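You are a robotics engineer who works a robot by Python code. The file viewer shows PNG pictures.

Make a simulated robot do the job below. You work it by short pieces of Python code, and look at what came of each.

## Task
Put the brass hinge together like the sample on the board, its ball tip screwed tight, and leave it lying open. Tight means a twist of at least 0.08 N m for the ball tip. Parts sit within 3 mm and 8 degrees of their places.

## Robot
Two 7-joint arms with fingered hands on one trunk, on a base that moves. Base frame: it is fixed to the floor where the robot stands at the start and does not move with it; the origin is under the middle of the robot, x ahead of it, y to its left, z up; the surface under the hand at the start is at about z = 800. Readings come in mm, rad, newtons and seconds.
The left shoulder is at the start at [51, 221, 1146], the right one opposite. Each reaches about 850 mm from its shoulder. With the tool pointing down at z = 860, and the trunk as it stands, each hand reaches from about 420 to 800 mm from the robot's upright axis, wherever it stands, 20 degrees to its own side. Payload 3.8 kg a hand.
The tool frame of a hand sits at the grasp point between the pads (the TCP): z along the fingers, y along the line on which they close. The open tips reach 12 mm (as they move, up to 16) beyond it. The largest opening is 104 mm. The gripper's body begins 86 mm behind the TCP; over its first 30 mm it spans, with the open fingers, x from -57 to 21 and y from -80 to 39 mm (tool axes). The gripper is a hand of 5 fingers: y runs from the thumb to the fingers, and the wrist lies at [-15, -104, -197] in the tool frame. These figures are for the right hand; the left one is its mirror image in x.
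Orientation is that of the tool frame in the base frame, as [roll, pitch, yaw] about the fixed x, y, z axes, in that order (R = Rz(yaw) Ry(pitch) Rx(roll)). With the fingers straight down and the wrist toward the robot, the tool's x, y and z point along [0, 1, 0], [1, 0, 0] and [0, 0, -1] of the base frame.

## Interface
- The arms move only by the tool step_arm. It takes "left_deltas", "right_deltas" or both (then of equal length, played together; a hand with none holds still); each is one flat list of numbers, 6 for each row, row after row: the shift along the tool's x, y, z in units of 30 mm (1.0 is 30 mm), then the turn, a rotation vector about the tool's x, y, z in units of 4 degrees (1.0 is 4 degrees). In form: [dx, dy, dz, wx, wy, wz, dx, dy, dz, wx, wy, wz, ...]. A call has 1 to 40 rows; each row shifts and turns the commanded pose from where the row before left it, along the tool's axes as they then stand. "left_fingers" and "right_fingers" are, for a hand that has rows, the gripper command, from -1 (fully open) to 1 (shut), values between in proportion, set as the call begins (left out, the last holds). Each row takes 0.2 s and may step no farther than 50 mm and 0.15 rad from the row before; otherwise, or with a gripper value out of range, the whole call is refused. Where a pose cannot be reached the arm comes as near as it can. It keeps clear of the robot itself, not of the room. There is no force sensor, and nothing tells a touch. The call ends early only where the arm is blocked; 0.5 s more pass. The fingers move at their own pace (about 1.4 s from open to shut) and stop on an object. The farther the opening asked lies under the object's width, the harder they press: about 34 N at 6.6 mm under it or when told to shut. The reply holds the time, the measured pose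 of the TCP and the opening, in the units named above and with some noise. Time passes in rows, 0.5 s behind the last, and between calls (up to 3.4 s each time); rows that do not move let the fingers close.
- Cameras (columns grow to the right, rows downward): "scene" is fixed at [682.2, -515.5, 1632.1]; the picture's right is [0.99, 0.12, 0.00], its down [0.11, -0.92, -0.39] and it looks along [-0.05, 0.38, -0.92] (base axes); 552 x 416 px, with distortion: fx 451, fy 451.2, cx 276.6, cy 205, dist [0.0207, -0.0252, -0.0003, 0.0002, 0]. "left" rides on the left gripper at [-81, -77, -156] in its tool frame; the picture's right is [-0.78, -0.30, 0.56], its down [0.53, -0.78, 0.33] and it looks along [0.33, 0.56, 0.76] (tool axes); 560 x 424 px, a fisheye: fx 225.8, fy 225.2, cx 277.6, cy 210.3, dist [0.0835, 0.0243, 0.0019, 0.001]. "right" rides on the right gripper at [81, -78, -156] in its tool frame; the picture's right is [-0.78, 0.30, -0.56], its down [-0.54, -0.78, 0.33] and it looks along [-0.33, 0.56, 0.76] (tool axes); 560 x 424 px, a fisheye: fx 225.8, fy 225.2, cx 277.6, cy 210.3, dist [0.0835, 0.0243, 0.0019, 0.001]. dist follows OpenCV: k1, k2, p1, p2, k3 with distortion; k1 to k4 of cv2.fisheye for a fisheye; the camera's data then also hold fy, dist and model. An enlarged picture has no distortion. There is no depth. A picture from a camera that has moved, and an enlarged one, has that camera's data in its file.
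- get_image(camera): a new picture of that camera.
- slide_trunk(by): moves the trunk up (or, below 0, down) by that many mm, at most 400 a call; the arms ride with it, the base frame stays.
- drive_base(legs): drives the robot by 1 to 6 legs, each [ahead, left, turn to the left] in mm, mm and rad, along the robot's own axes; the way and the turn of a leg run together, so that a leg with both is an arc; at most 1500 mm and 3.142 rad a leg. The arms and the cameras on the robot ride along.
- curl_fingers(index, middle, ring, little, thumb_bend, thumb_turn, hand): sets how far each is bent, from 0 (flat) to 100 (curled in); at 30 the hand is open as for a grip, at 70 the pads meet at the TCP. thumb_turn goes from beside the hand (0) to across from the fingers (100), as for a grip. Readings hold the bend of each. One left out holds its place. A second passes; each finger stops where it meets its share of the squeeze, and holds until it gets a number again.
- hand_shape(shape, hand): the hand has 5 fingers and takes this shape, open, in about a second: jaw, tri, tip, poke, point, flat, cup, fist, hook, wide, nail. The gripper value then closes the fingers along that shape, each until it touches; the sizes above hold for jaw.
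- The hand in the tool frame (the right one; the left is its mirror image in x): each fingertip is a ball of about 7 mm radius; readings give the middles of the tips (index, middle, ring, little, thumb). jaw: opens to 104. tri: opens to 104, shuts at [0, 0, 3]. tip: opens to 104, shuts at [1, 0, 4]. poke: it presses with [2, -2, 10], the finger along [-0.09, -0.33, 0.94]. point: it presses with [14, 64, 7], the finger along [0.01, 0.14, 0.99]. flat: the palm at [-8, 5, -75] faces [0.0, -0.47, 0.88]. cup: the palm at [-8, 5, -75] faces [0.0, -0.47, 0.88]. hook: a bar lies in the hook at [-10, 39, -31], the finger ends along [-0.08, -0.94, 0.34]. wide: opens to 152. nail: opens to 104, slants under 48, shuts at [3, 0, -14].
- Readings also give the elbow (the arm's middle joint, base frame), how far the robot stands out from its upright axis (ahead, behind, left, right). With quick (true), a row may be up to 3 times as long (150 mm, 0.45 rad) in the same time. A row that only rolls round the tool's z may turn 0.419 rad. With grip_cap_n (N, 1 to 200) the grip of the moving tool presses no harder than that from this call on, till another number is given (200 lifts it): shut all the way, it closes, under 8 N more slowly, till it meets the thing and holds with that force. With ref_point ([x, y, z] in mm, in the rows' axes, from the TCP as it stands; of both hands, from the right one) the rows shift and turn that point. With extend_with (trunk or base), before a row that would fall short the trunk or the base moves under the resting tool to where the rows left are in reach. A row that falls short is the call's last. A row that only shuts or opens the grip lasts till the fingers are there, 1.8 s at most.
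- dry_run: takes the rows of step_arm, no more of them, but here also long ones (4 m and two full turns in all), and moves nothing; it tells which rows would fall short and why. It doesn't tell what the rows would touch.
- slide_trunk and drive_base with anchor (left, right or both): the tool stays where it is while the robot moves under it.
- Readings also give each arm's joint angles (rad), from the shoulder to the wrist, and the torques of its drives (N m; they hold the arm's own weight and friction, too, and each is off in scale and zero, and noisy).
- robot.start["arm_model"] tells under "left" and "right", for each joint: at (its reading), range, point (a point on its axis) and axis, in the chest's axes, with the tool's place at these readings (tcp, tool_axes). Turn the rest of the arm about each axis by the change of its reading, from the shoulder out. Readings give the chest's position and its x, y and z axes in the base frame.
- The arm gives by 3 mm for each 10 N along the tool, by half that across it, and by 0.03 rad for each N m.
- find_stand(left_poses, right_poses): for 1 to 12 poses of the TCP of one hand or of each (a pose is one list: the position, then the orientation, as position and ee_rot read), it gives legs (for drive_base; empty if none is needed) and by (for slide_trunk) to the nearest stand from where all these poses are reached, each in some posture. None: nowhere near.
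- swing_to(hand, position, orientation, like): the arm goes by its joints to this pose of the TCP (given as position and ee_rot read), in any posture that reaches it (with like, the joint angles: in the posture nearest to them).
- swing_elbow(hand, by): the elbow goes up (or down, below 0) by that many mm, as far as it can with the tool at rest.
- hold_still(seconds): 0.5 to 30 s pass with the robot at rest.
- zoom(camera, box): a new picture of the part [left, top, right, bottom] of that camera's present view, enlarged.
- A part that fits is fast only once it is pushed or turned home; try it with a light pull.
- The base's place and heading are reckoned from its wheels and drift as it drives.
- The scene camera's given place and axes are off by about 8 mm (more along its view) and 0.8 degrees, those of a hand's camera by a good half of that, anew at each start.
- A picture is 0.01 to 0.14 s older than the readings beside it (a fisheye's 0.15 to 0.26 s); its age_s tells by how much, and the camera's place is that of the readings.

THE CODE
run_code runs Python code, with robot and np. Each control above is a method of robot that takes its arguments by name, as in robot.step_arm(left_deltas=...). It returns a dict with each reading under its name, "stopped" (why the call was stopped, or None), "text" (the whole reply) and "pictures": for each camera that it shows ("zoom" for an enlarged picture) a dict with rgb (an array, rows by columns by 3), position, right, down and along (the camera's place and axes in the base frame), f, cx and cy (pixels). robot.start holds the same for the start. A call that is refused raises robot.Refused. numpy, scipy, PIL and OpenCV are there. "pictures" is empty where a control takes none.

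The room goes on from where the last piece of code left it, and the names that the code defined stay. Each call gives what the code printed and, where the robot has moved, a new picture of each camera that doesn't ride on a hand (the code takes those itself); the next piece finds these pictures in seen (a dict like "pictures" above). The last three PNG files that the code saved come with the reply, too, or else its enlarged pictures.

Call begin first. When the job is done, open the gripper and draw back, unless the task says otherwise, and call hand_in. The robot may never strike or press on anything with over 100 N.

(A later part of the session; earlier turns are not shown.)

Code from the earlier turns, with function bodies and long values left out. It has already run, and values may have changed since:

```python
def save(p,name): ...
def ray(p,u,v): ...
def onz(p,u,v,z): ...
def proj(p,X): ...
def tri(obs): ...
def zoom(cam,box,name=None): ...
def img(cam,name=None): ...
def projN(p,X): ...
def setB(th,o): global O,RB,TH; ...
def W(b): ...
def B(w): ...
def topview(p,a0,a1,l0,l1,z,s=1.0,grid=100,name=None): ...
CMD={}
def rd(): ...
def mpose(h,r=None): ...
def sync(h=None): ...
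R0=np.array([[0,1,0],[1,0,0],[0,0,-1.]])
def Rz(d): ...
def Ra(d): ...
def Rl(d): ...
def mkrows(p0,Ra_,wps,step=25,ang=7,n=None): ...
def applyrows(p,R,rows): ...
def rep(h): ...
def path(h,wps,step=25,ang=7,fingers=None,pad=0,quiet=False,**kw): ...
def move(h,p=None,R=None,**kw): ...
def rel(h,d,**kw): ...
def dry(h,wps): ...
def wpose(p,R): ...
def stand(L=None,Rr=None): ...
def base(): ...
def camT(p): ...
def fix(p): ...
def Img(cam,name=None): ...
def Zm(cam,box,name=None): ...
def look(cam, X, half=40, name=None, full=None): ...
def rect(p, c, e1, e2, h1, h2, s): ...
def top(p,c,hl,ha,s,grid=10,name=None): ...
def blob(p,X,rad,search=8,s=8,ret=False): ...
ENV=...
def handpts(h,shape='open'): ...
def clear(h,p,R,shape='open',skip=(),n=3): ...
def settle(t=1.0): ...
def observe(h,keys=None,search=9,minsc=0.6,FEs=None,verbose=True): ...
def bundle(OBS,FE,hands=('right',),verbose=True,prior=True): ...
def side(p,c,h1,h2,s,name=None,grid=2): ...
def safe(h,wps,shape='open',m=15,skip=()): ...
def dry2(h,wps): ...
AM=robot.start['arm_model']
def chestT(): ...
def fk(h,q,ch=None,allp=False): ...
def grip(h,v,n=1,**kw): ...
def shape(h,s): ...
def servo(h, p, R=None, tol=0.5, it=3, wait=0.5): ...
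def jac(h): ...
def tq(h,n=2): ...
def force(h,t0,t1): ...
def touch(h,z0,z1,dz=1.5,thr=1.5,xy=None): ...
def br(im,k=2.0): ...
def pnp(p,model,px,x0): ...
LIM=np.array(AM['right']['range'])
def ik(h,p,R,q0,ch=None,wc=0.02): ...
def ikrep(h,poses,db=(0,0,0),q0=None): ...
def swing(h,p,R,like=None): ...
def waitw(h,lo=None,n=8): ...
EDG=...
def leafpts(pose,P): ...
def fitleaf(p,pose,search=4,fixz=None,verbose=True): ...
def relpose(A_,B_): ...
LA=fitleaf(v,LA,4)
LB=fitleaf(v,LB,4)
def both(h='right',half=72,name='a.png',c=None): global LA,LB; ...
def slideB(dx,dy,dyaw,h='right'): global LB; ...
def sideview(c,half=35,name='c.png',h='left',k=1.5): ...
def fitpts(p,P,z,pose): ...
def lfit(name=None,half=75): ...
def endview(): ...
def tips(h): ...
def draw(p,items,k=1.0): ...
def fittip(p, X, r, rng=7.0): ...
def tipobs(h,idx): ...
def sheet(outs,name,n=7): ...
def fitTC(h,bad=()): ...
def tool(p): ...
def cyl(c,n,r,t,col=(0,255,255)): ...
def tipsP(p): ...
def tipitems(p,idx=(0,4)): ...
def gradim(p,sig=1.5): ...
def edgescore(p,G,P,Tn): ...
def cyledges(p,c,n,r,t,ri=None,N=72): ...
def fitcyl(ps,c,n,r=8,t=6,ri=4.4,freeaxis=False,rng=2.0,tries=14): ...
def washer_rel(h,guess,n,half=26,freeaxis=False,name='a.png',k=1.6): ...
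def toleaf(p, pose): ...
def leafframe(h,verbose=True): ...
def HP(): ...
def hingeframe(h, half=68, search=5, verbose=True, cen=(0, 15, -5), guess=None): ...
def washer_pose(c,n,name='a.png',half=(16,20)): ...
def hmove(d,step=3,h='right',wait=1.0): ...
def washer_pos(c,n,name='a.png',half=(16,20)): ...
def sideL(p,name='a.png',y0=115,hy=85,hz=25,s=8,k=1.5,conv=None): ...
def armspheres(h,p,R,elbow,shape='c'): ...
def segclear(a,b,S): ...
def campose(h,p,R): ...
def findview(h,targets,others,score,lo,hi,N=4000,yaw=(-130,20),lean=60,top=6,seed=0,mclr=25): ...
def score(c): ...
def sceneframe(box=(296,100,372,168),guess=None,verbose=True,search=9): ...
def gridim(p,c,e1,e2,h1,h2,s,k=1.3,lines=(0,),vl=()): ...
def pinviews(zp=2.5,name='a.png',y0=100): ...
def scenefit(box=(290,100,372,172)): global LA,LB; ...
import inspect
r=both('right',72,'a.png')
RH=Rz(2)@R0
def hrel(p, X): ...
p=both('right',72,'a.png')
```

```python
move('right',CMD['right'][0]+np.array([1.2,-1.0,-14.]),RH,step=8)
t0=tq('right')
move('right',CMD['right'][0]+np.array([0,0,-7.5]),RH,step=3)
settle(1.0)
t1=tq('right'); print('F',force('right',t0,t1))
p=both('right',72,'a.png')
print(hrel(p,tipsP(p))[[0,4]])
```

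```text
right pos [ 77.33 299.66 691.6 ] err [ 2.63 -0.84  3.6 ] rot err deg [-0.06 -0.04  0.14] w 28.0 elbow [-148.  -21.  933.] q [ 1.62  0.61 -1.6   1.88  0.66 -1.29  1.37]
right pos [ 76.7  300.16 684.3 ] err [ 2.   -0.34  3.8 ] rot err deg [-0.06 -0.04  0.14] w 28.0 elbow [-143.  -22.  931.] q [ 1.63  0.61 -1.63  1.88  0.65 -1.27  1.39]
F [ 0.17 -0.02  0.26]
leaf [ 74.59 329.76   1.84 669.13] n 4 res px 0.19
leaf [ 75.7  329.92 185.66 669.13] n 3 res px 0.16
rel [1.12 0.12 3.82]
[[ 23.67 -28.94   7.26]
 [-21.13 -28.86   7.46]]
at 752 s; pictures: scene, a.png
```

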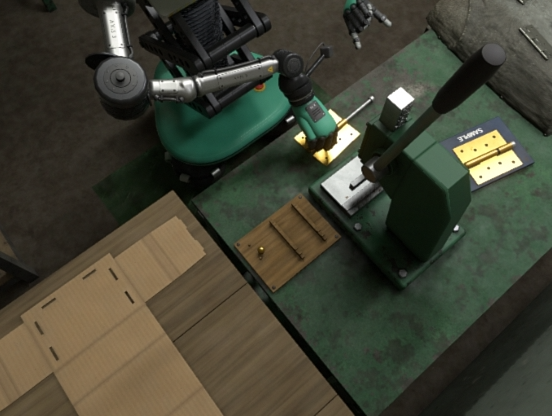

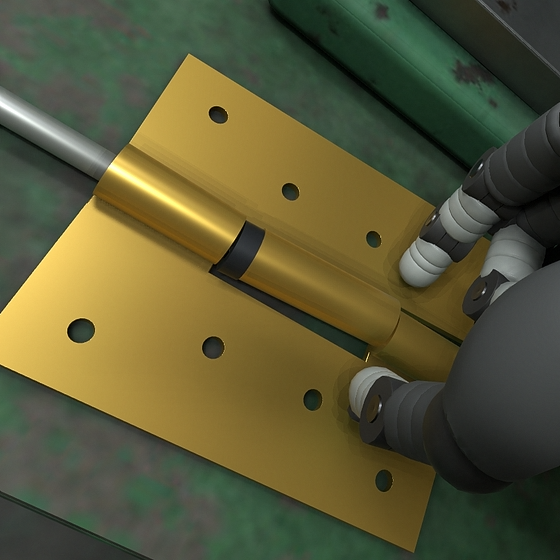

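```python
move('right',CMD['right'][0]+np.array([0,0.7,-0.7]),RH,step=3)
t0=tq('right')
grip('right',1.0,grip_cap_n=4)
print(waitw('right'))
t1=tq('right'); print('F',force('right',t0,t1))
p=both('right',72,'a.png')
print(hrel(p,tipsP(p))[[0,4]])
p=look('right',np.array([74,320,673.]),35,'b.png')
```

```text
right pos [ 76.5  300.95 683.9 ] err [ 1.8  -0.25  4.1 ] rot err deg [-0.06 -0.04  0.14] w 28.0 elbow [-143.  -20.  929.] q [ 1.62  0.61 -1.63  1.88  0.65 -1.27  1.39]
grip 1.0 w 11.4 bend [67.0, 95.0, 97.0, 99.0, 65.0, 100.0] tips [[1.4, 10.9, 3.7], [-8.5, -2.5, -50.2], [-24.9, -7.1, -59.1], [-35.9, -8.9, -65.1], [0.0, -14.1, 3.2]]
width 10.4 [[1.4, 10.9, 3.7], [-9.1, -3.2, -54.1], [-24.8, -4.5, -62.1], [-35.8, -6.1, -68.8], [0.0, -14.1, 3.2]]
None
F [-0.02 -0.81  1.2 ]
leaf [ 74.68 330.32   2.42 669.82] n 4 res px 0.2
leaf [ 73.77 330.91 184.49 669.82] n 3 res px 0.13
rel [-0.89  0.63  2.07]
[[ 11.11 -26.99   6.3 ]
 [-13.9  -28.22   6.81]]
at 760 s; pictures: scene, a.png, b.png
```

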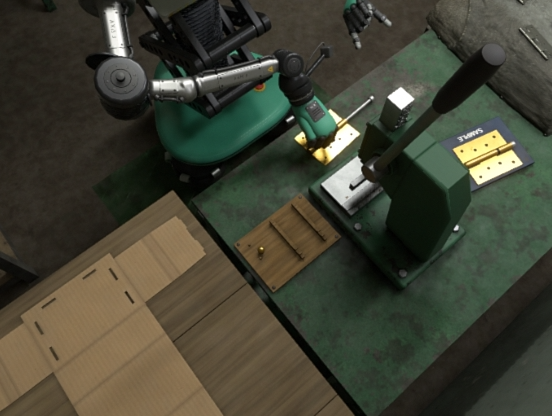

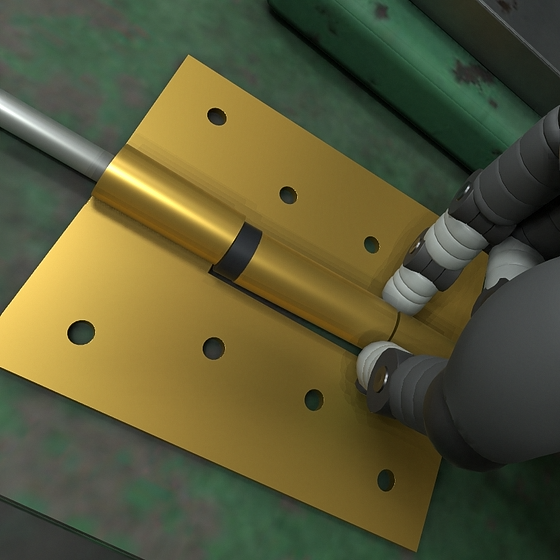

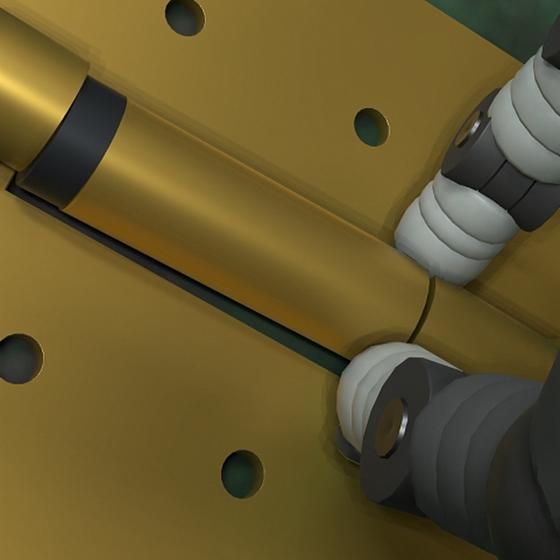

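```python
grip('right',0.42); waitw('right')
move('right',CMD['right'][0]+np.array([0,0,16.]),RH,step=8)
RH2=Rz(11)@R0
# previous pinch centre: hinge (-0.3,-27.6) at CMD
c0=CMD['right'][0].copy(); print(c0)
move('right',c0+np.array([-52*np.sin(np.radians(2.4))-0.9,51.9,0]),RH2,step=15)
settle(1.0)
p=both('right',72,'a.png')
print(hrel(p,tipsP(p))[[0,4]])
def h2b(x,y,z):
    c,s=np.cos(np.radians(LA[2])),np.sin(np.radians(LA[2]))
    return np.array([LA[0]+c*x-s*y,LA[1]+s*x+c*y,LA[3]+5+z])
p=look('right',h2b(0,24,5),25,'b.png')
for y in (21,27.5):
    print(y,[np.round(proj(p,h2b(8*np.sin(t),y,8*np.cos(t))),0) for t in (-1,0,0.6)])
```

```text
grip 0.42 w 29.4 bend [58.0, 93.0, 95.0, 96.0, 58.0, 100.0] tips [[0.3, 22.1, 4.2], [-9.1, -3.9, -48.3], [-25.5, -8.1, -55.5], [-36.9, -8.0, -61.9], [-0.1, -23.3, 2.5]]
width 31.8 [[-0.4, 21.8, 3.3], [-7.7, -4.0, -47.8], [-25.5, -8.1, -55.5], [-36.9, -8.0, -61.9], [-0.1, -23.3, 2.5]]
right pos [ 75.44 300.75 698.6 ] err [ 0.74 -0.45  2.8 ] rot err deg [-0.06 -0.04  0.14] w 31.8 elbow [-148.  -24.  938.] q [ 1.64  0.62 -1.6   1.9   0.68 -1.3   1.38]
[ 74.7 301.2 695.8]
right pos [ 74.09 352.34 699.8 ] err [ 2.47 -0.76  4.  ] rot err deg [-0.32  0.15 -0.21] w 31.8 elbow [-130.    9.  939.] q [ 1.66  0.5  -1.61  1.83  0.71 -1.25  1.28]
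leaf [ 74.54 329.81   2.57 667.97] n 4 res px 0.15
leaf [ 73.73 330.3  184.83 667.97] n 2 res px 0.13
rel [-0.79  0.53  2.26]
[[ 20.38  28.04  22.99]
 [-24.23  21.44  23.92]]
21 [array([268., 345.]), array([319., 282.]), array([332., 247.])]
27.5 [array([218., 305.]), array([269., 241.]), array([283., 207.])]
at 773 s; pictures: scene, a.png, b.png
```

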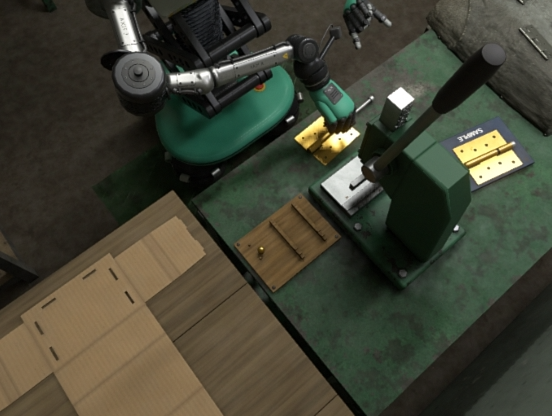

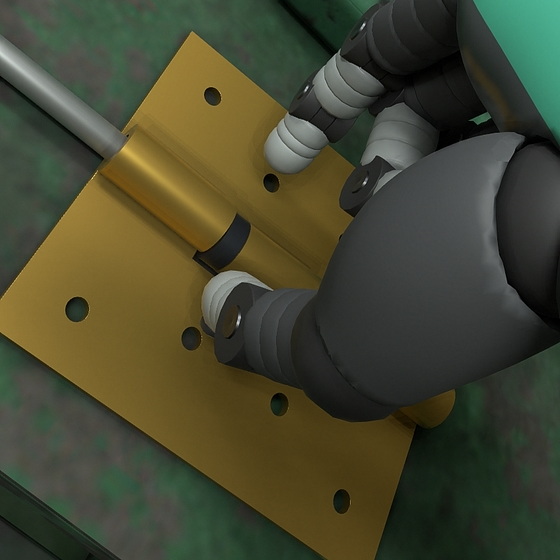

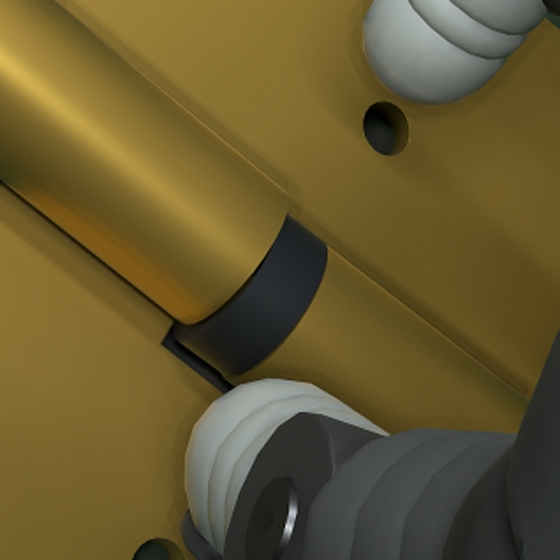

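```python
c=CMD['right'][0].copy()
move('right',np.array([c[0],c[1]-0.9,687.]),RH2,step=6)
t0=tq('right')
move('right',np.array([c[0],c[1]-0.9,679.8]),RH2,step=3)
settle(0.6)
t1=tq('right'); print('F',force('right',t0,t1))
grip('right',1.0,grip_cap_n=4)
waitw('right')
t1=tq('right'); print('F',force('right',t0,t1))
p=both('right',72,'a.png')
print(hrel(p,tipsP(p))[[0,4]])
p=look('right',h2b(0,24,5),25,'b.png')
```

```text
right pos [ 72.62 352.86 689.8 ] err [1.   0.66 2.8 ] rot err deg [-0.17  0.29  0.31] w 31.8 elbow [-130.    9.  931.] q [ 1.64  0.5  -1.62  1.82  0.69 -1.23  1.28]
right pos [ 73.56 354.04 683.3 ] err [1.94 1.84 3.5 ] rot err deg [-0.17  0.29  0.31] w 31.8 elbow [-131.   10.  930.] q [ 1.63  0.49 -1.63  1.81  0.68 -1.22  1.28]
F [ 0.18  0.02 -0.31]
grip 1.0 w 9.8 bend [66.0, 94.0, 96.0, 97.0, 66.0, 100.0] tips [[1.7, 10.9, 4.4], [-8.3, -3.5, -48.2], [-25.1, -7.2, -55.5], [-36.1, -7.9, -63.2], [0.6, -14.3, 2.5]]
width 7.4 [[1.7, 10.9, 4.4], [-7.9, -3.9, -52.5], [-24.5, -6.2, -61.5], [-35.9, -7.2, -66.2], [0.6, -14.3, 2.5]]
F [ 0.51 -0.13  1.81]
leaf [ 74.24 328.91   3.22 668.94] n 4 res px 0.22
too few holes 1
rel [-0.43  1.41  1.6 ]
[[ 11.13  27.55   6.59]
 [-13.66  22.95   8.56]]
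at 785 s; pictures: scene, a.png, b.png
```

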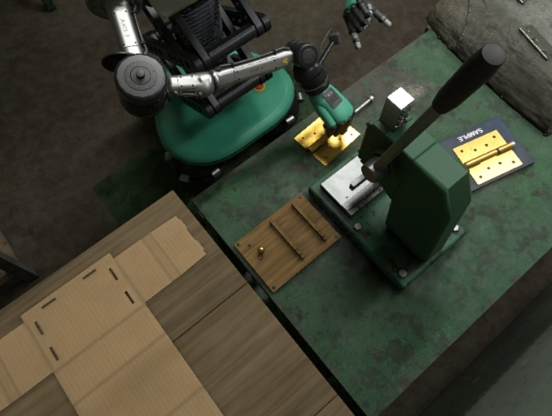

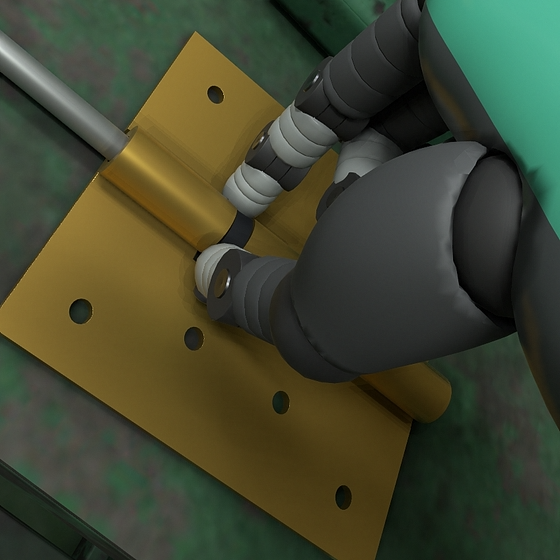

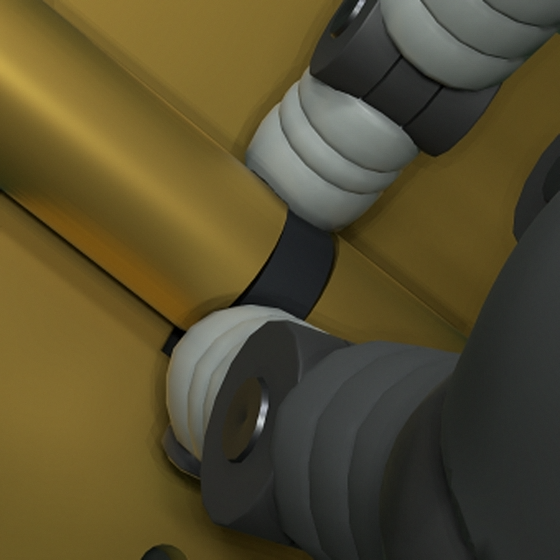

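```python
RP=Ra(-35)@Rz(-88)@R0
print(np.round(RP,2))
qL0=np.array([-1.3,0.6,1.6,1.9,-0.7,-1.3,-1.3])
print(AM['left'].keys() if isinstance(AM,dict) else type(AM))
print(LIM)
r=rd()
print([k for k in r.keys()])
try:
    print(ikrep('left',[(np.array([60,560,760.]),RP),(np.array([65,520,682.]),RP),(np.array([70,411,682.]),RP)]))
except Exception as e: print('ERR',e)
print(ENV.keys() if isinstance(ENV,dict) else ENV)
```

```text
[[ 1.    0.03  0.  ]
 [ 0.03 -0.82 -0.57]
 [-0.02  0.57 -0.82]]
dict_keys(['at', 'range', 'point', 'axis', 'slides', 'tcp', 'tool_axes'])
[[-1.15  2.97]
 [-0.4   2.57]
 [-2.57  2.57]
 [ 0.03  2.51]
 [-2.86  2.86]
 [-2.01  2.01]
 [-3.    3.  ]]
['stopped', 'text', 'clock', 'left_position', 'left_ee_rot', 'left_width', 'left_shape', 'left_bend', 'left_fingertips', 'left_joint angles', 'left_joint torques', 'left_elbow', 'right_position', 'right_ee_rot', 'right_width', 'right_shape', 'right_bend', 'right_fingertips', 'right_joint angles', 'right_joint torques', 'right_elbow', 'trunk travel left (down, up)', 'robot x, y, heading', 'stands out', 'chest position', 'chest axes', 'pictures']
[ 60. 560. 760.] err 0.0 0.0 q [ 0.86  0.8  -0.34  1.37  2.11 -1.51 -1.38] elbow [-257.  767.  834.] margin 0.5
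[ 65. 520. 682.] err 0.0 0.0 q [ 0.81  0.65 -0.38  1.26  1.99 -1.45 -1.51] elbow [-252.  733.  804.] margin 0.55
[ 70. 411. 682.] err 0.0 0.0 q [ 0.83  0.49 -0.47  1.36  1.85 -1.29 -1.38] elbow [-238.  691.  784.] margin 0.72
None
dict_keys(['bench', 'tray', 'pbase', 'phead', 'hub', 'lever', 'wood', 'bag', 'rail'])
at 785 s; pictures: none, as the robot has not moved
```

```python
pL,RLc=CMD['left']
wps=[(np.array([-70,610,860.]),RLc)]
print(dry2('left',wps))
print(ENV)
ikrep('left',[(np.array([0,620,860.]),RP)],q0=np.array([1.3,0.9,-1.0,1.6,1.8,-1.4,-1.0]))
```

```text
6 rows: left hand would fall short: row 3, 4, 5, 6 (row 3: joint 4 at its end (1 is at the shoulder); short by 13.0 mm and 0.0 rad; the last pose is in reach with the trunk moved by 50.0 mm; with extend_with the robot looks for a place from which the rows are in reach)
False
{'bench': ([0, -22, 400], [605, 800, 669]), 'tray': ([145, -18, 660], [290, 180, 676]), 'pbase': ([152, 195, 660], [465, 420, 712]), 'phead': ([210, 262, 700], [455, 348, 1030]), 'hub': ([248, 222, 875], [305, 270, 940]), 'lever': ([255, 222, 900], [375, 262, 1290]), 'wood': ([15, -1200, 765], [700, -50, 803]), 'bag': ([-30, 765, 600], [450, 1100, 740]), 'rail': ([-48, 0, 490], [0, 800, 530])}
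[  0. 620. 860.] err 0.0 0.0 q [ 0.69  1.02 -0.05  1.6   2.28 -1.6  -1.21] elbow [-304.  812.  868.] margin 0.41
at 787 s; pictures: scene
```

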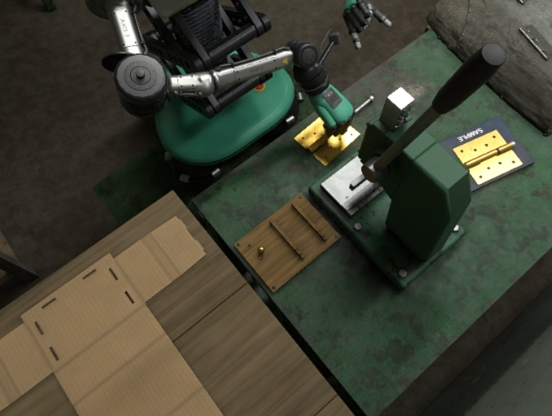

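```python
wps=[(np.array([-30,610,760.]),RLc),(np.array([30,620,840.]),RLc)]
print(dry2('left',wps)); print(safe('left',wps))
wps2=wps+[(np.array([40,620,840.]),Rl(-30)@Rz(-88)@R0),(np.array([50,600,820.]),RP),(np.array([65,540,720.]),RP)]
print(dry2('left',wps2)); print(safe('left',wps2))
```

```text
8 rows: every row is in reach
True
clearance (64, 'i', 'bench', [-57.0, 606.0, 720.0])
None
27 rows: every row is in reach
True
clearance (7, 't', 'bench', [65.0, 540.0, 720.0])
Traceback (most recent call last):
  File "code145", line 4, in <module>
    print(dry2('left',wps2)); print(safe('left',wps2))
                                    ~~~~^^^^^^^^^^^^^
  File "code20", line 16, in safe
    print('clearance',worst); assert worst[0]>=m, 'too close'
                                     ^^^^^^^^^^^
AssertionError: too close
at 789 s; pictures: scene
```

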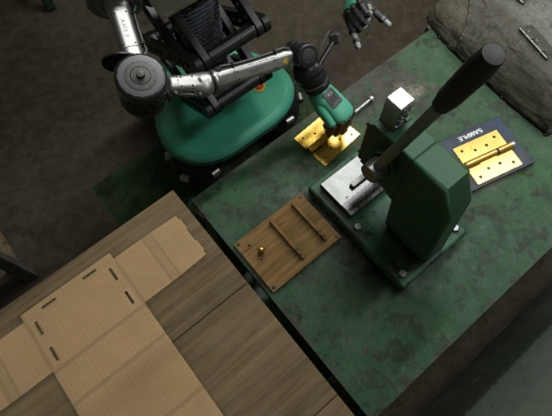

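```python
path('left',wps2[:4],step=25,ang=7)
shape('left','poke')
rep('left')
r=rd(); print(r['left_fingertips'],r['left_bend'],r['left_width'])
pl=Img('left','a.png'); pr=Img('right','b.png')
```

```text
left pos [ 52.12 600.01 820.5 ] err [2.12 0.01 0.5 ] rot err deg [-0.11 -0.23  0.04] w 95.1 elbow [-262.  830.  970.] q [ 1.59  1.22 -1.4   1.4   2.77 -1.33 -1.63]
poke None w 0.0 [70.0, 92.0, 91.0, 93.0, 100.0, 94.0] [[-1.4, 3.9, 3.6], [9.2, -4.5, -46.4], [25.3, -6.6, -49.2], [39.2, -7.9, -57.3], [-11.3, 1.0, -38.0]]
left pos [ 51.91 600.08 820.2 ] err [1.91 0.08 0.2 ] rot err deg [ 0.18 -0.34  0.03] w 0.0 elbow [-266.  826.  968.] q [ 1.59  1.22 -1.4   1.4   2.77 -1.33 -1.63]
[[-1.4, 3.9, 3.6], [9.2, -4.5, -46.4], [25.3, -6.6, -49.2], [39.2, -7.9, -57.3], [-11.3, 1.0, -38.0]] [70.0, 92.0, 91.0, 93.0, 100.0, 94.0] 0.0
at 797 s; pictures: scene, a.png, b.png
```

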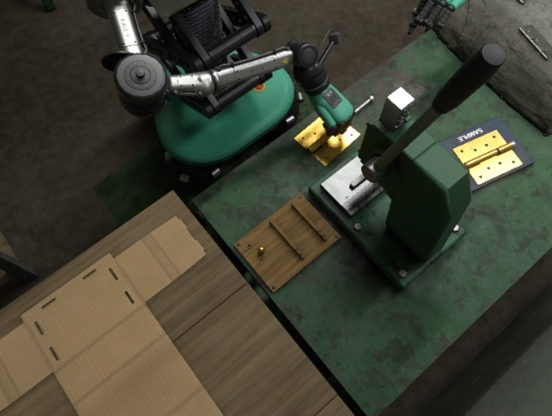

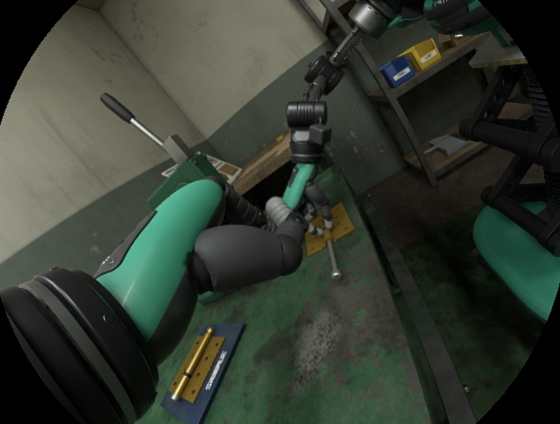

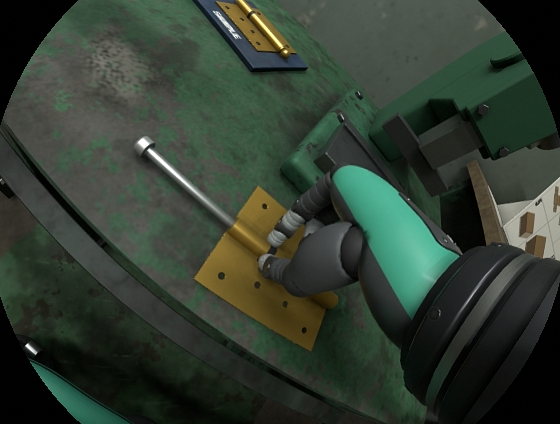

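```python
r=robot.swing_elbow(hand='left',by=-70); print(r['stopped']); rep('left')
hp=h2b(0,166,0); print('head end guess',hp)
wps=[(np.array([60,560,750.]),RP),(np.array([hp[0],hp[1]+22,700.]),RP)]
print(dry2('left',wps))
path('left',wps,step=20)
settle(0.8)
pl=look('left',hp,45,'a.png'); pr=look('right',hp,45,'b.png')
print(tipsP(pl)[0])
```

```text
None
left pos [ 51.91 600.08 820.2 ] err [1.91 0.08 0.2 ] rot err deg [ 0.18 -0.34  0.03] w 0.0 elbow [-266.  826.  968.] q [ 1.59  1.22 -1.4   1.4   2.77 -1.33 -1.63]
head end guess [ 64.9  494.65 673.94]
7 rows: every row is in reach
True
left pos [ 66.98 515.78 699.5 ] err [ 2.08 -0.88 -0.5 ] rot err deg [ 0.   -0.17  0.03] w 0.0 elbow [-246.  763.  841.] q [ 0.95  0.83 -0.69  1.3   2.25 -1.3  -1.55]
[ 64.63 514.42 697.88]
at 802 s; pictures: scene, a.png, b.png
```

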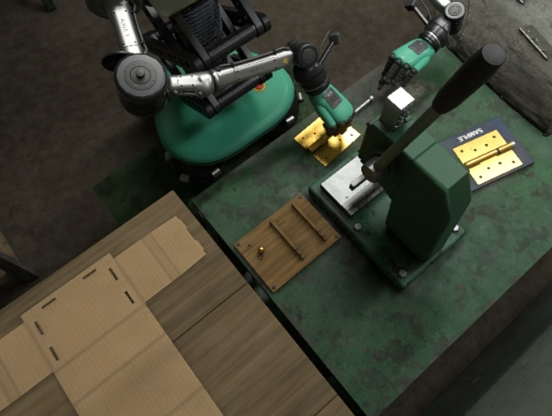

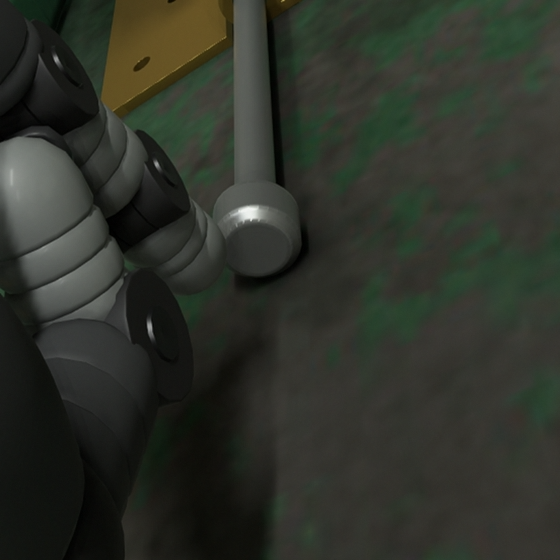

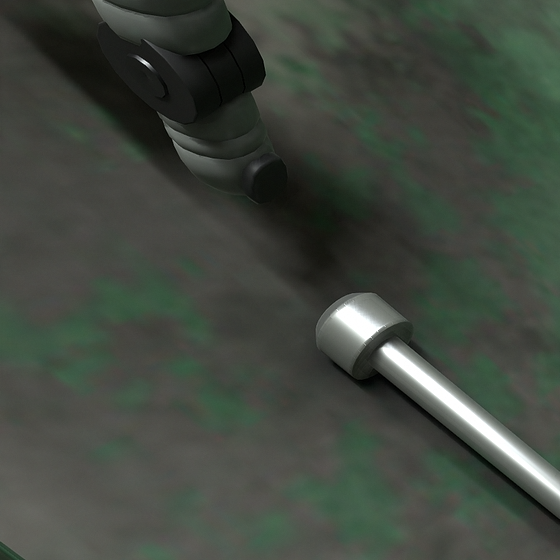

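```python
print(onz(pl,(260,247),673.7)); print(onz(pr,(340,322),673.7)); print(onz(pr,(386,349),673.7))
print(hrel(None,onz(pl,(260,247),673.7)),hrel(None,onz(pr,(386,349),673.7)))
print(proj(pl,tipsP(pl)[0]),proj(pr,tipsP(pl)[0]))
```

```text
Traceback (most recent call last):
  File "code148", line 1, in <module>
    print(onz(pl,(260,247),673.7)); print(onz(pr,(340,322),673.7)); print(onz(pr,(386,349),673.7))
          ~~~^^^^^^^^^^^^^^^^^^^^
TypeError: onz() missing 1 required positional argument: 'z'
at 802 s; pictures: none, as the robot has not moved
```

```python
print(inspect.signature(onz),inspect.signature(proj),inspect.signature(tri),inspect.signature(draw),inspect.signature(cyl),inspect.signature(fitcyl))
X1=onz(pl,260,247,673.7);X2=onz(pr,340,322,673.7);X3=onz(pr,386,349,673.7)
print(X1,X2,X3)
print(hrel(None,np.array([X1,X2,X3])))
print(proj(pl,tipsP(pl)[0]),proj(pr,tipsP(pl)[0]))
```

```text
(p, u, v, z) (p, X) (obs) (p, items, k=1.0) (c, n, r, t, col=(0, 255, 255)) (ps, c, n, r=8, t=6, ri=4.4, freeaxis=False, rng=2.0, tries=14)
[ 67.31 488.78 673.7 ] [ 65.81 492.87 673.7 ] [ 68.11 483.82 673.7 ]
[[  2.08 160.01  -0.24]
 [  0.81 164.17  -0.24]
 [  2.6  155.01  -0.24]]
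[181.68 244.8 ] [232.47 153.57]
at 802 s; pictures: none, as the robot has not moved
```

```python
move('left',np.array([66.5,512,686.]),RP,step=8,quiet=True)
t0=tq('left')
move('left',np.array([66.5,512,678.5]),RP,step=4)
settle(0.6)
t1=tq('left'); print('F',force('left',t0,t1))
dirP=np.array([np.sin(np.radians(2.6)),-np.cos(np.radians(2.6)),0])
def pushL(n,d=2.5,thr=4.0):
    tL=tq('left'); tR=tq('right')
    for i in range(n):
        move('left',CMD['left'][0]+dirP*d,RP,step=3,quiet=True)
        f=force('left',tL,tq('left')); g=force('right',tR,tq('right'))
        print(np.round(CMD['left'][0],1),'FL',np.round(f,1),'FR',np.round(g,1))
        if abs(f[1])>thr: break
pushL(7)
pl=look('left',h2b(0,140,0),55,'a.png'); pr=look('right',h2b(0,70,0),90,'b.png')
```

```text
left pos [ 68.45 511.36 677.8 ] err [ 1.95 -0.64 -0.7 ] rot err deg [ 0.01 -0.23  0.03] w 0.0 elbow [-243.  760.  840.] q [ 0.95  0.8  -0.73  1.25  2.26 -1.29 -1.61]
F [ 0.24 -0.48 -0.51]
[ 66.6 509.5 678.5] FL [-0.   0.2  0.3] FR [-0.1  0.   0.3]
[ 66.7 507.  678.5] FL [-0.2 -0.5 -0.1] FR [-0.3 -0.1  0.4]
[ 66.8 504.5 678.5] FL [-0.2  0.  -0.2] FR [ 0.1 -0.5 -0.4]
[ 67.  502.  678.5] FL [ 0.  -0.3 -0.2] FR [-0.2 -0.7 -0.2]
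[ 67.1 499.5 678.5] FL [ 0.1  0.2 -0.2] FR [ 0.3 -0.4 -0.6]
[ 67.2 497.  678.5] FL [-0.2  1.8  0.3] FR [-0.2 -0.7 -0.4]
[ 67.3 494.5 678.5] FL [0.  0.  0.1] FR [-0.1 -0.6 -0.6]
at 826 s; pictures: scene, a.png, b.png
```

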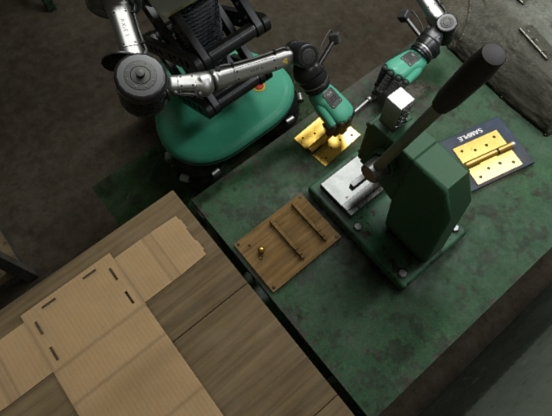

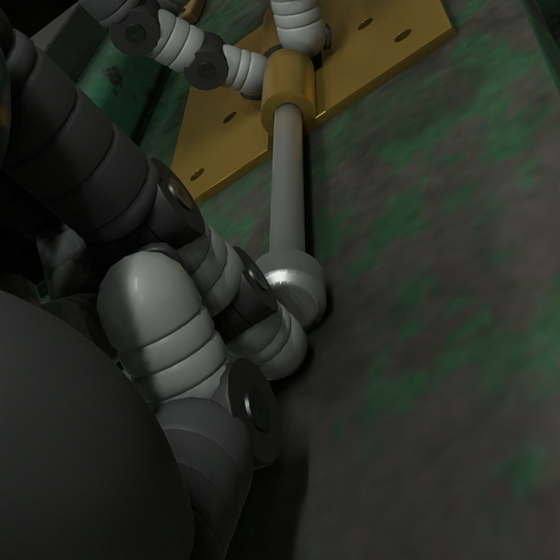

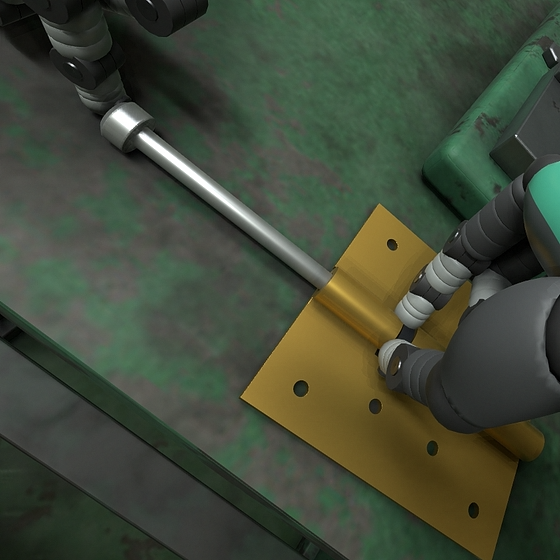

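```python
print(hrel(None,onz(pr,138,135,673.7)))
pushL(8,d=3)
pr=look('right',h2b(0,70,0),90,'b.png')
```

```text
[[ -0.85 149.86  -0.24]]
[ 67.4 491.5 678.5] FL [-0.2  2.3 -0.8] FR [-0.1 -0.4  0.4]
[ 67.6 488.5 678.5] FL [-0.4  4.8 -0.7] FR [ 0.7 -1.7  0.2]
at 834 s; pictures: scene, b.png
```

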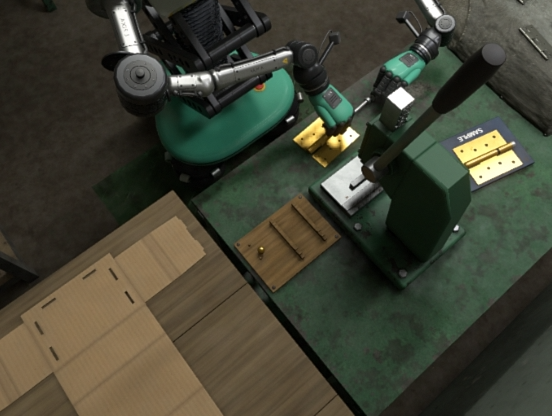

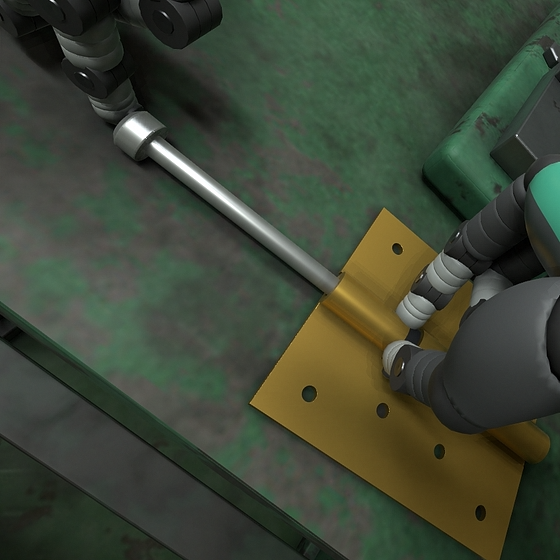

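```python
move('left',CMD['left'][0]-dirP*4,RP,step=3,quiet=True)
grip('right',0.42); waitw('right')
cW=CMD['right'][0].copy(); print(cW)
move('right',cW+np.array([0,0,14.]),RH2,step=8,quiet=True)
move('right',cW+np.array([3,-45,22.]),RH,step=15)
settle(0.8)
p=both('right',72,'a.png')
pr=look('right',h2b(0,24,5),22,'b.png')
pr2=look('right',h2b(0,140,0),30,'c.png')
```

```text
grip 0.42 w 32.7 bend [58.0, 94.0, 96.0, 96.0, 57.0, 100.0] tips [[0.3, 22.3, 4.6], [-9.0, -2.7, -47.9], [-25.1, -6.1, -57.3], [-36.4, -7.9, -62.1], [0.6, -23.1, 2.4]]
width 32.7 [[0.3, 22.3, 4.6], [-9.4, -4.5, -46.4], [-25.3, -7.0, -55.0], [-36.4, -7.9, -62.1], [0.6, -23.1, 2.4]]
[ 71.62 352.2  679.8 ]
right pos [ 76.81 305.82 706.  ] err [ 2.19 -1.38  4.2 ] rot err deg [-0.06  0.09  0.14] w 32.7 elbow [-142.  -19.  944.] q [ 1.66  0.6  -1.6   1.89  0.69 -1.31  1.38]
leaf [ 74.52 326.78   3.58 667.02] n 4 res px 0.1
leaf [ 76.75 326.8  184.19 667.02] n 4 res px 0.34
rel [ 2.22 -0.11  0.61]
at 840 s; pictures: scene, a.png, b.png, c.png
```

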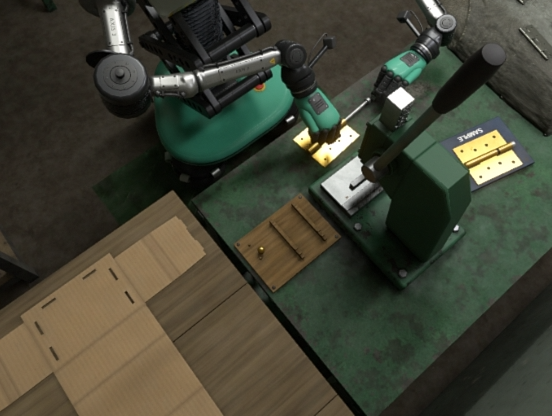

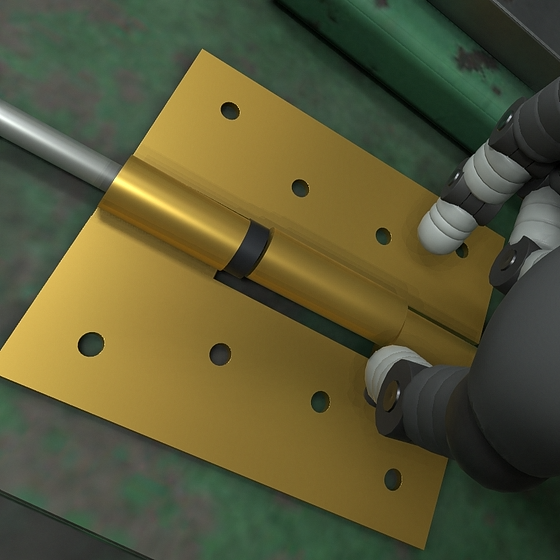

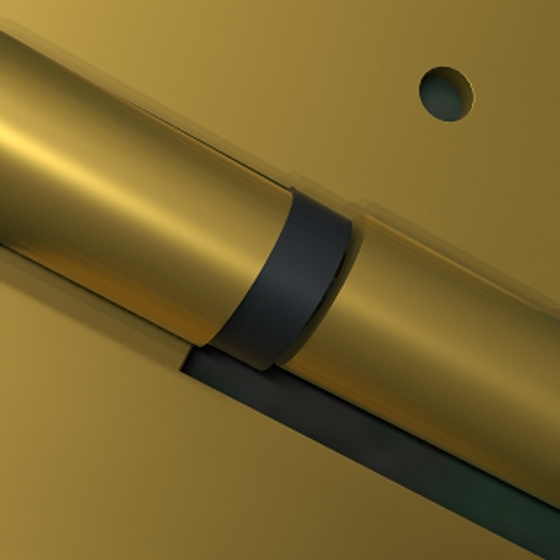

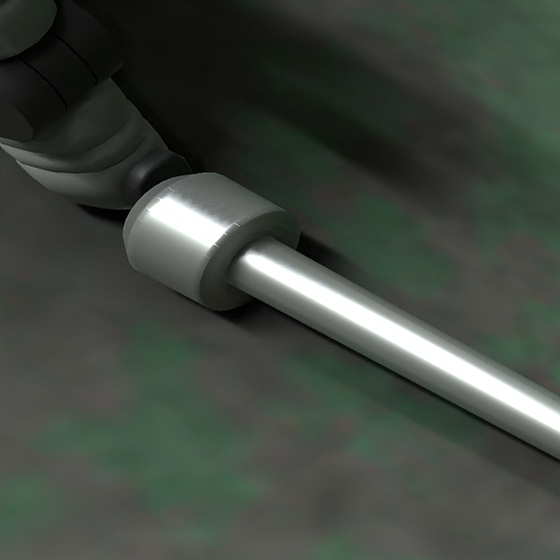

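```python
print(hrel(p,tipsP(p))[[0,4]])
RH=Rz(3.5)@R0
tp=hrel(p,tipsP(p))[[0,4]]; mid=tp.mean(0); print(mid)
def hdir(d):
    c,s=np.cos(np.radians(LA[2])),np.sin(np.radians(LA[2]))
    return np.array([c*d[0]-s*d[1],s*d[0]+c*d[1],d[2]])
tgt=CMD['right'][0]+hdir([-0.3-mid[0],20.3-mid[1],0]); tgt[2]=692
move('right',tgt,RH,step=15); settle(0.8)
pr=look('right',h2b(0,21,5),60,'b.png')
la=fitleaf(pr,LA); print(la)
print(hrel(p,tipsP(pr))[[0,4]])
```

```text
[[ 23.04 -19.47  28.34]
 [-22.34 -18.08  30.6 ]]
[  0.35 -18.78  29.47]
right pos [ 73.43 343.51 696.6 ] err [ 1.89 -2.65  4.6 ] rot err deg [-0.08  0.32 -0.1 ] w 32.7 elbow [-130.   13.  927.] q [ 1.63  0.48 -1.6   1.82  0.67 -1.33  1.39]
leaf [ 75.47 325.05   3.52 667.02] n 2 res px 1.47
[ 75.47 325.05   3.52 667.02]
[[ 23.04  19.3   19.04]
 [-22.35  19.77  21.44]]
at 842 s; pictures: scene, b.png
```

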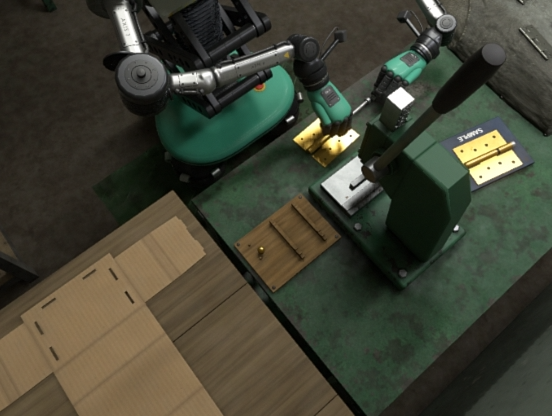

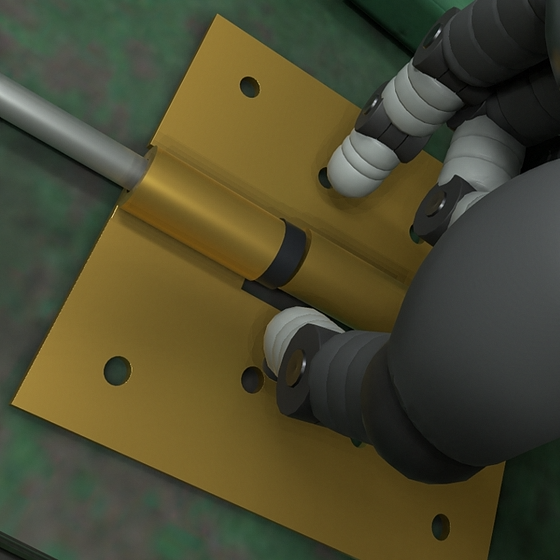

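```python
p=both('right',72,'a.png')
tp=hrel(p,tipsP(p))[[0,4]]; mid=tp.mean(0); print(tp,mid)
dy=np.clip(20.5-mid[1],-1.5,1.5); dx=np.clip(-0.3-mid[0],-1,1)
tgt=CMD['right'][0]+hdir([dx*0.7,dy*0.7,0]); tgt[2]=686
move('right',tgt,RH,step=6,quiet=True)
t0=tq('right'); tgt[2]=680.0
move('right',tgt,RH,step=3); settle(0.5)
print('F',force('right',t0,tq('right')))
grip('right',1.0,grip_cap_n=4); waitw('right')
print('F',force('right',t0,tq('right')))
p=both('right',72,'a.png')
print(hrel(p,tipsP(p))[[0,4]])
pr=look('right',h2b(0,24,5),25,'b.png')
```

```text
leaf [ 75.5  325.11   3.52 667.02] n 2 res px 1.27
leaf [ 76.89 326.22 182.77 667.02] n 2 res px 0.34
rel [ 1.45  1.02 -0.74]
[[ 22.15  21.05  19.04]
 [-23.24  21.46  21.44]] [-0.55 21.26 20.24]
right pos [ 73.6  344.92 684.2 ] err [ 1.86 -0.72  4.2 ] rot err deg [-0.07  0.2  -0.1 ] w 32.7 elbow [-131.   14.  925.] q [ 1.61  0.47 -1.61  1.8   0.64 -1.31  1.4 ]
F [-0.48 -0.14  1.4 ]
grip 1.0 w 8.7 bend [66.0, 96.0, 98.0, 99.0, 65.0, 100.0] tips [[1.0, 10.1, 5.8], [-8.9, -3.1, -51.7], [-25.0, -6.3, -59.5], [-35.9, -7.5, -64.5], [0.5, -14.6, 3.5]]
width 8.1 [[1.0, 10.1, 5.8], [-8.1, -2.5, -54.8], [-25.1, -7.1, -61.9], [-36.2, -7.1, -68.3], [0.5, -14.6, 3.5]]
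F [ 1.8  -0.05  2.46]
leaf [ 74.66 326.68   3.65 669.75] n 4 res px 0.97
too few holes 1
rel [ 2.19 -0.6  -0.88]
[[ 10.86  21.62   4.38]
 [-13.84  21.24   6.72]]
at 850 s; pictures: scene, a.png, b.png
```

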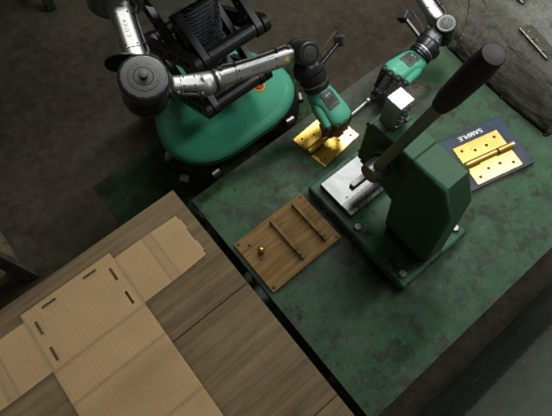

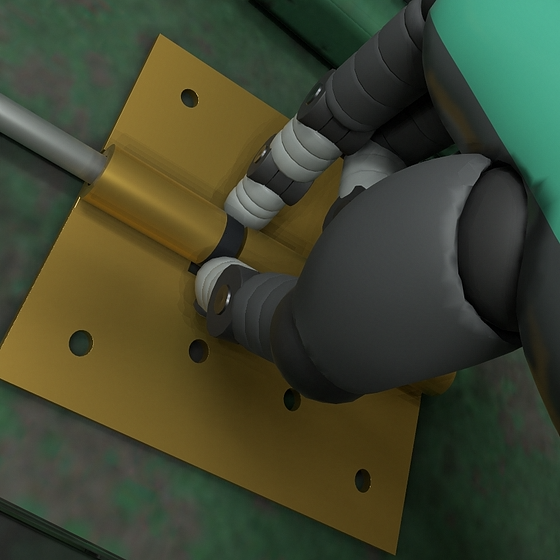

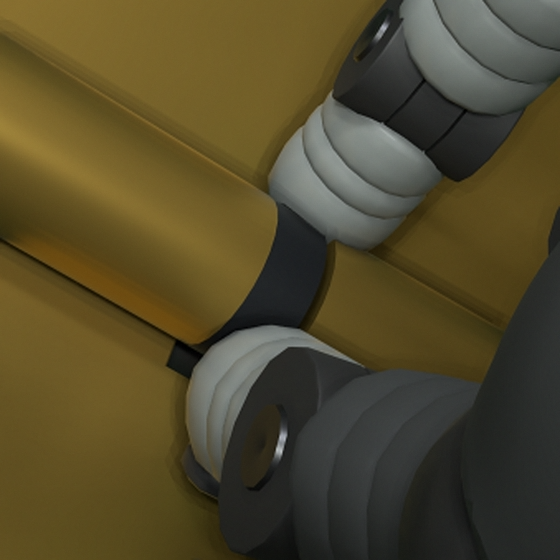

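```python
dirP=np.array([np.sin(np.radians(3.4)),-np.cos(np.radians(3.4)),0])
pushL(6,d=2.5,thr=3.0)
pr=look('right',h2b(0,70,0),90,'b.png')
```

```text
[ 67.5 490.  678.5] FL [ 0.1 -0.2  0.1] FR [-0.2 -0.4  0.1]
[ 67.7 487.5 678.5] FL [-0.1 -0.5 -0.1] FR [ 0.2 -0.3 -0.4]
[ 67.8 485.  678.5] FL [ 0.1  0.2 -0.1] FR [-0.2 -0.6 -0. ]
[ 68.  482.5 678.5] FL [-0.   0.1  0.1] FR [-0.  -0.3 -0.4]
[ 68.1 480.  678.5] FL [-0.   0.2 -0. ] FR [-0.4 -0.5  0.2]
[ 68.3 477.5 678.5] FL [-0.3  0.7  0.2] FR [-0.2 -0.4  0. ]
at 867 s; pictures: scene, b.png
```

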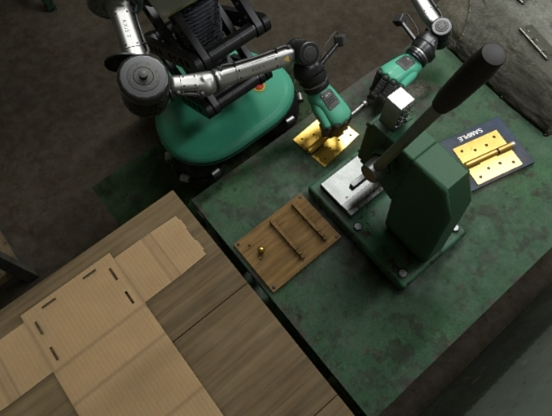

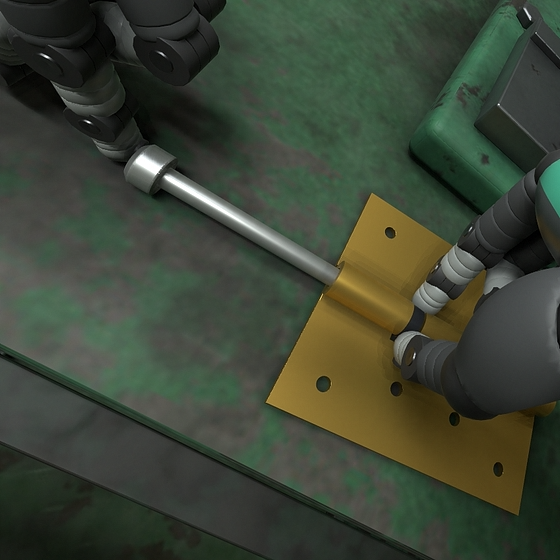

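```python
print(hrel(None,onz(pr,163,178,674.7)))
pushL(7,d=4,thr=2.5)
pr=look('right',h2b(0,70,0),90,'b.png'); pl=Img('left','a.png')
```

```text
[[ -0.29 135.05  -0.05]]
[ 68.5 473.6 678.5] FL [ 0.1 -0.8 -0. ] FR [-0.1  0.1 -0.5]
[ 68.7 469.6 678.5] FL [-0.1  0.   0.2] FR [-0.6 -0.  -1.5]
[ 69.  465.6 678.5] FL [-0.1 -0.3 -0. ] FR [-0.9 -0.1 -1.3]
[ 69.2 461.6 678.5] FL [0.  0.3 0.2] FR [-0.6  0.1 -1.5]
[ 69.5 457.6 678.5] FL [-0.1  0.5  0.2] FR [-0.8  0.1 -1.4]
[ 69.7 453.6 678.5] FL [ 0.  -0.3  0. ] FR [-0.5  0.  -1.9]
[ 69.9 449.6 678.5] FL [-0.2  1.3  0.6] FR [-0.8  0.2 -1.2]
at 889 s; pictures: scene, b.png, a.png
```

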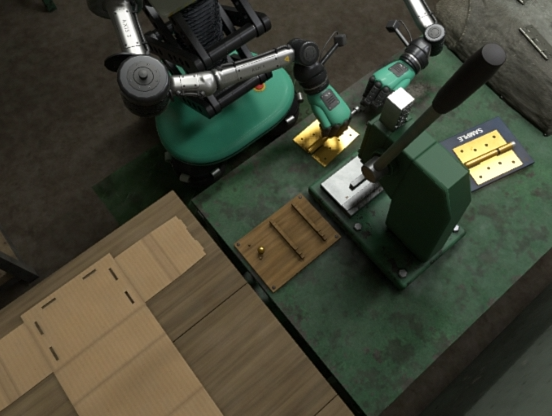

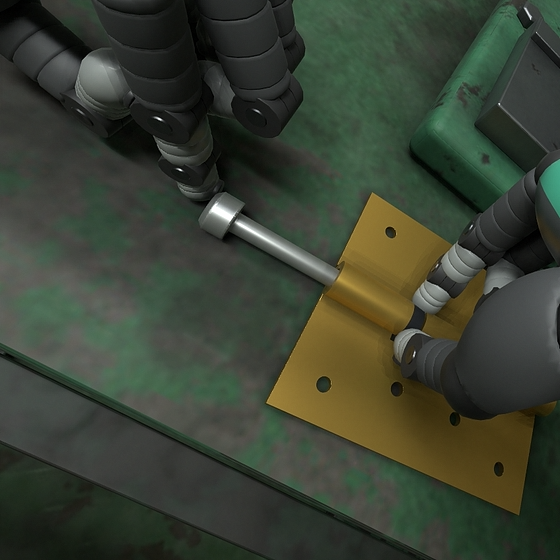

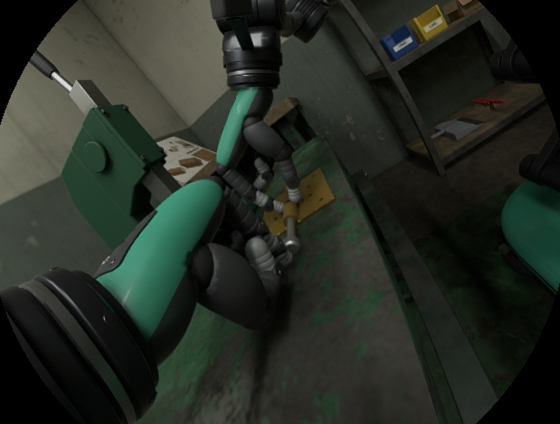

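```python
print(hrel(None,onz(pr,233,224,674.7)))
cW=CMD['right'][0].copy(); print(cW)
move('right',cW+np.array([0,0,1.0]),RH,step=3,quiet=True)
grip('right',0.42); waitw('right')
move('right',cW+np.array([0,0,13.]),RH,step=8,quiet=True)
move('right',cW+hdir([0,-48.8,13.]),RH,step=15); settle(0.8)
p=both('right',72,'a.png')
tp=hrel(p,tipsP(p))[[0,4]]; mid=tp.mean(0); print(tp,mid)
pr=look('right',h2b(0,-27,5),25,'b.png')
```

```text
[[ -2.28 107.    -0.05]]
[ 71.74 345.65 680.  ]
grip 0.42 w 29.8 bend [58.0, 93.0, 96.0, 97.0, 58.0, 100.0] tips [[0.0, 22.1, 4.2], [-7.9, -4.2, -47.0], [-24.3, -8.0, -56.1], [-36.4, -7.2, -63.2], [0.0, -23.3, 2.9]]
width 29.9 [[0.0, 22.1, 4.2], [-7.9, -4.2, -47.0], [-23.3, -7.0, -54.7], [-37.3, -7.3, -61.6], [0.0, -23.3, 2.9]]
right pos [ 76.34 296.35 697.5 ] err [ 1.49 -0.59  4.5 ] rot err deg [-0.02  0.32 -0.04] w 29.9 elbow [-148.  -27.  937.] q [ 1.63  0.63 -1.59  1.9   0.68 -1.28  1.34]
leaf [ 73.78 327.3    3.86 669.  ] n 4 res px 0.17
leaf [ 74.61 327.23 185.13 669.  ] n 3 res px 0.09
rel [ 0.82 -0.12  1.27]
[[ 21.95 -29.07  18.79]
 [-23.44 -28.68  20.24]] [ -0.75 -28.87  19.52]
at 895 s; pictures: scene, a.png, b.png
```

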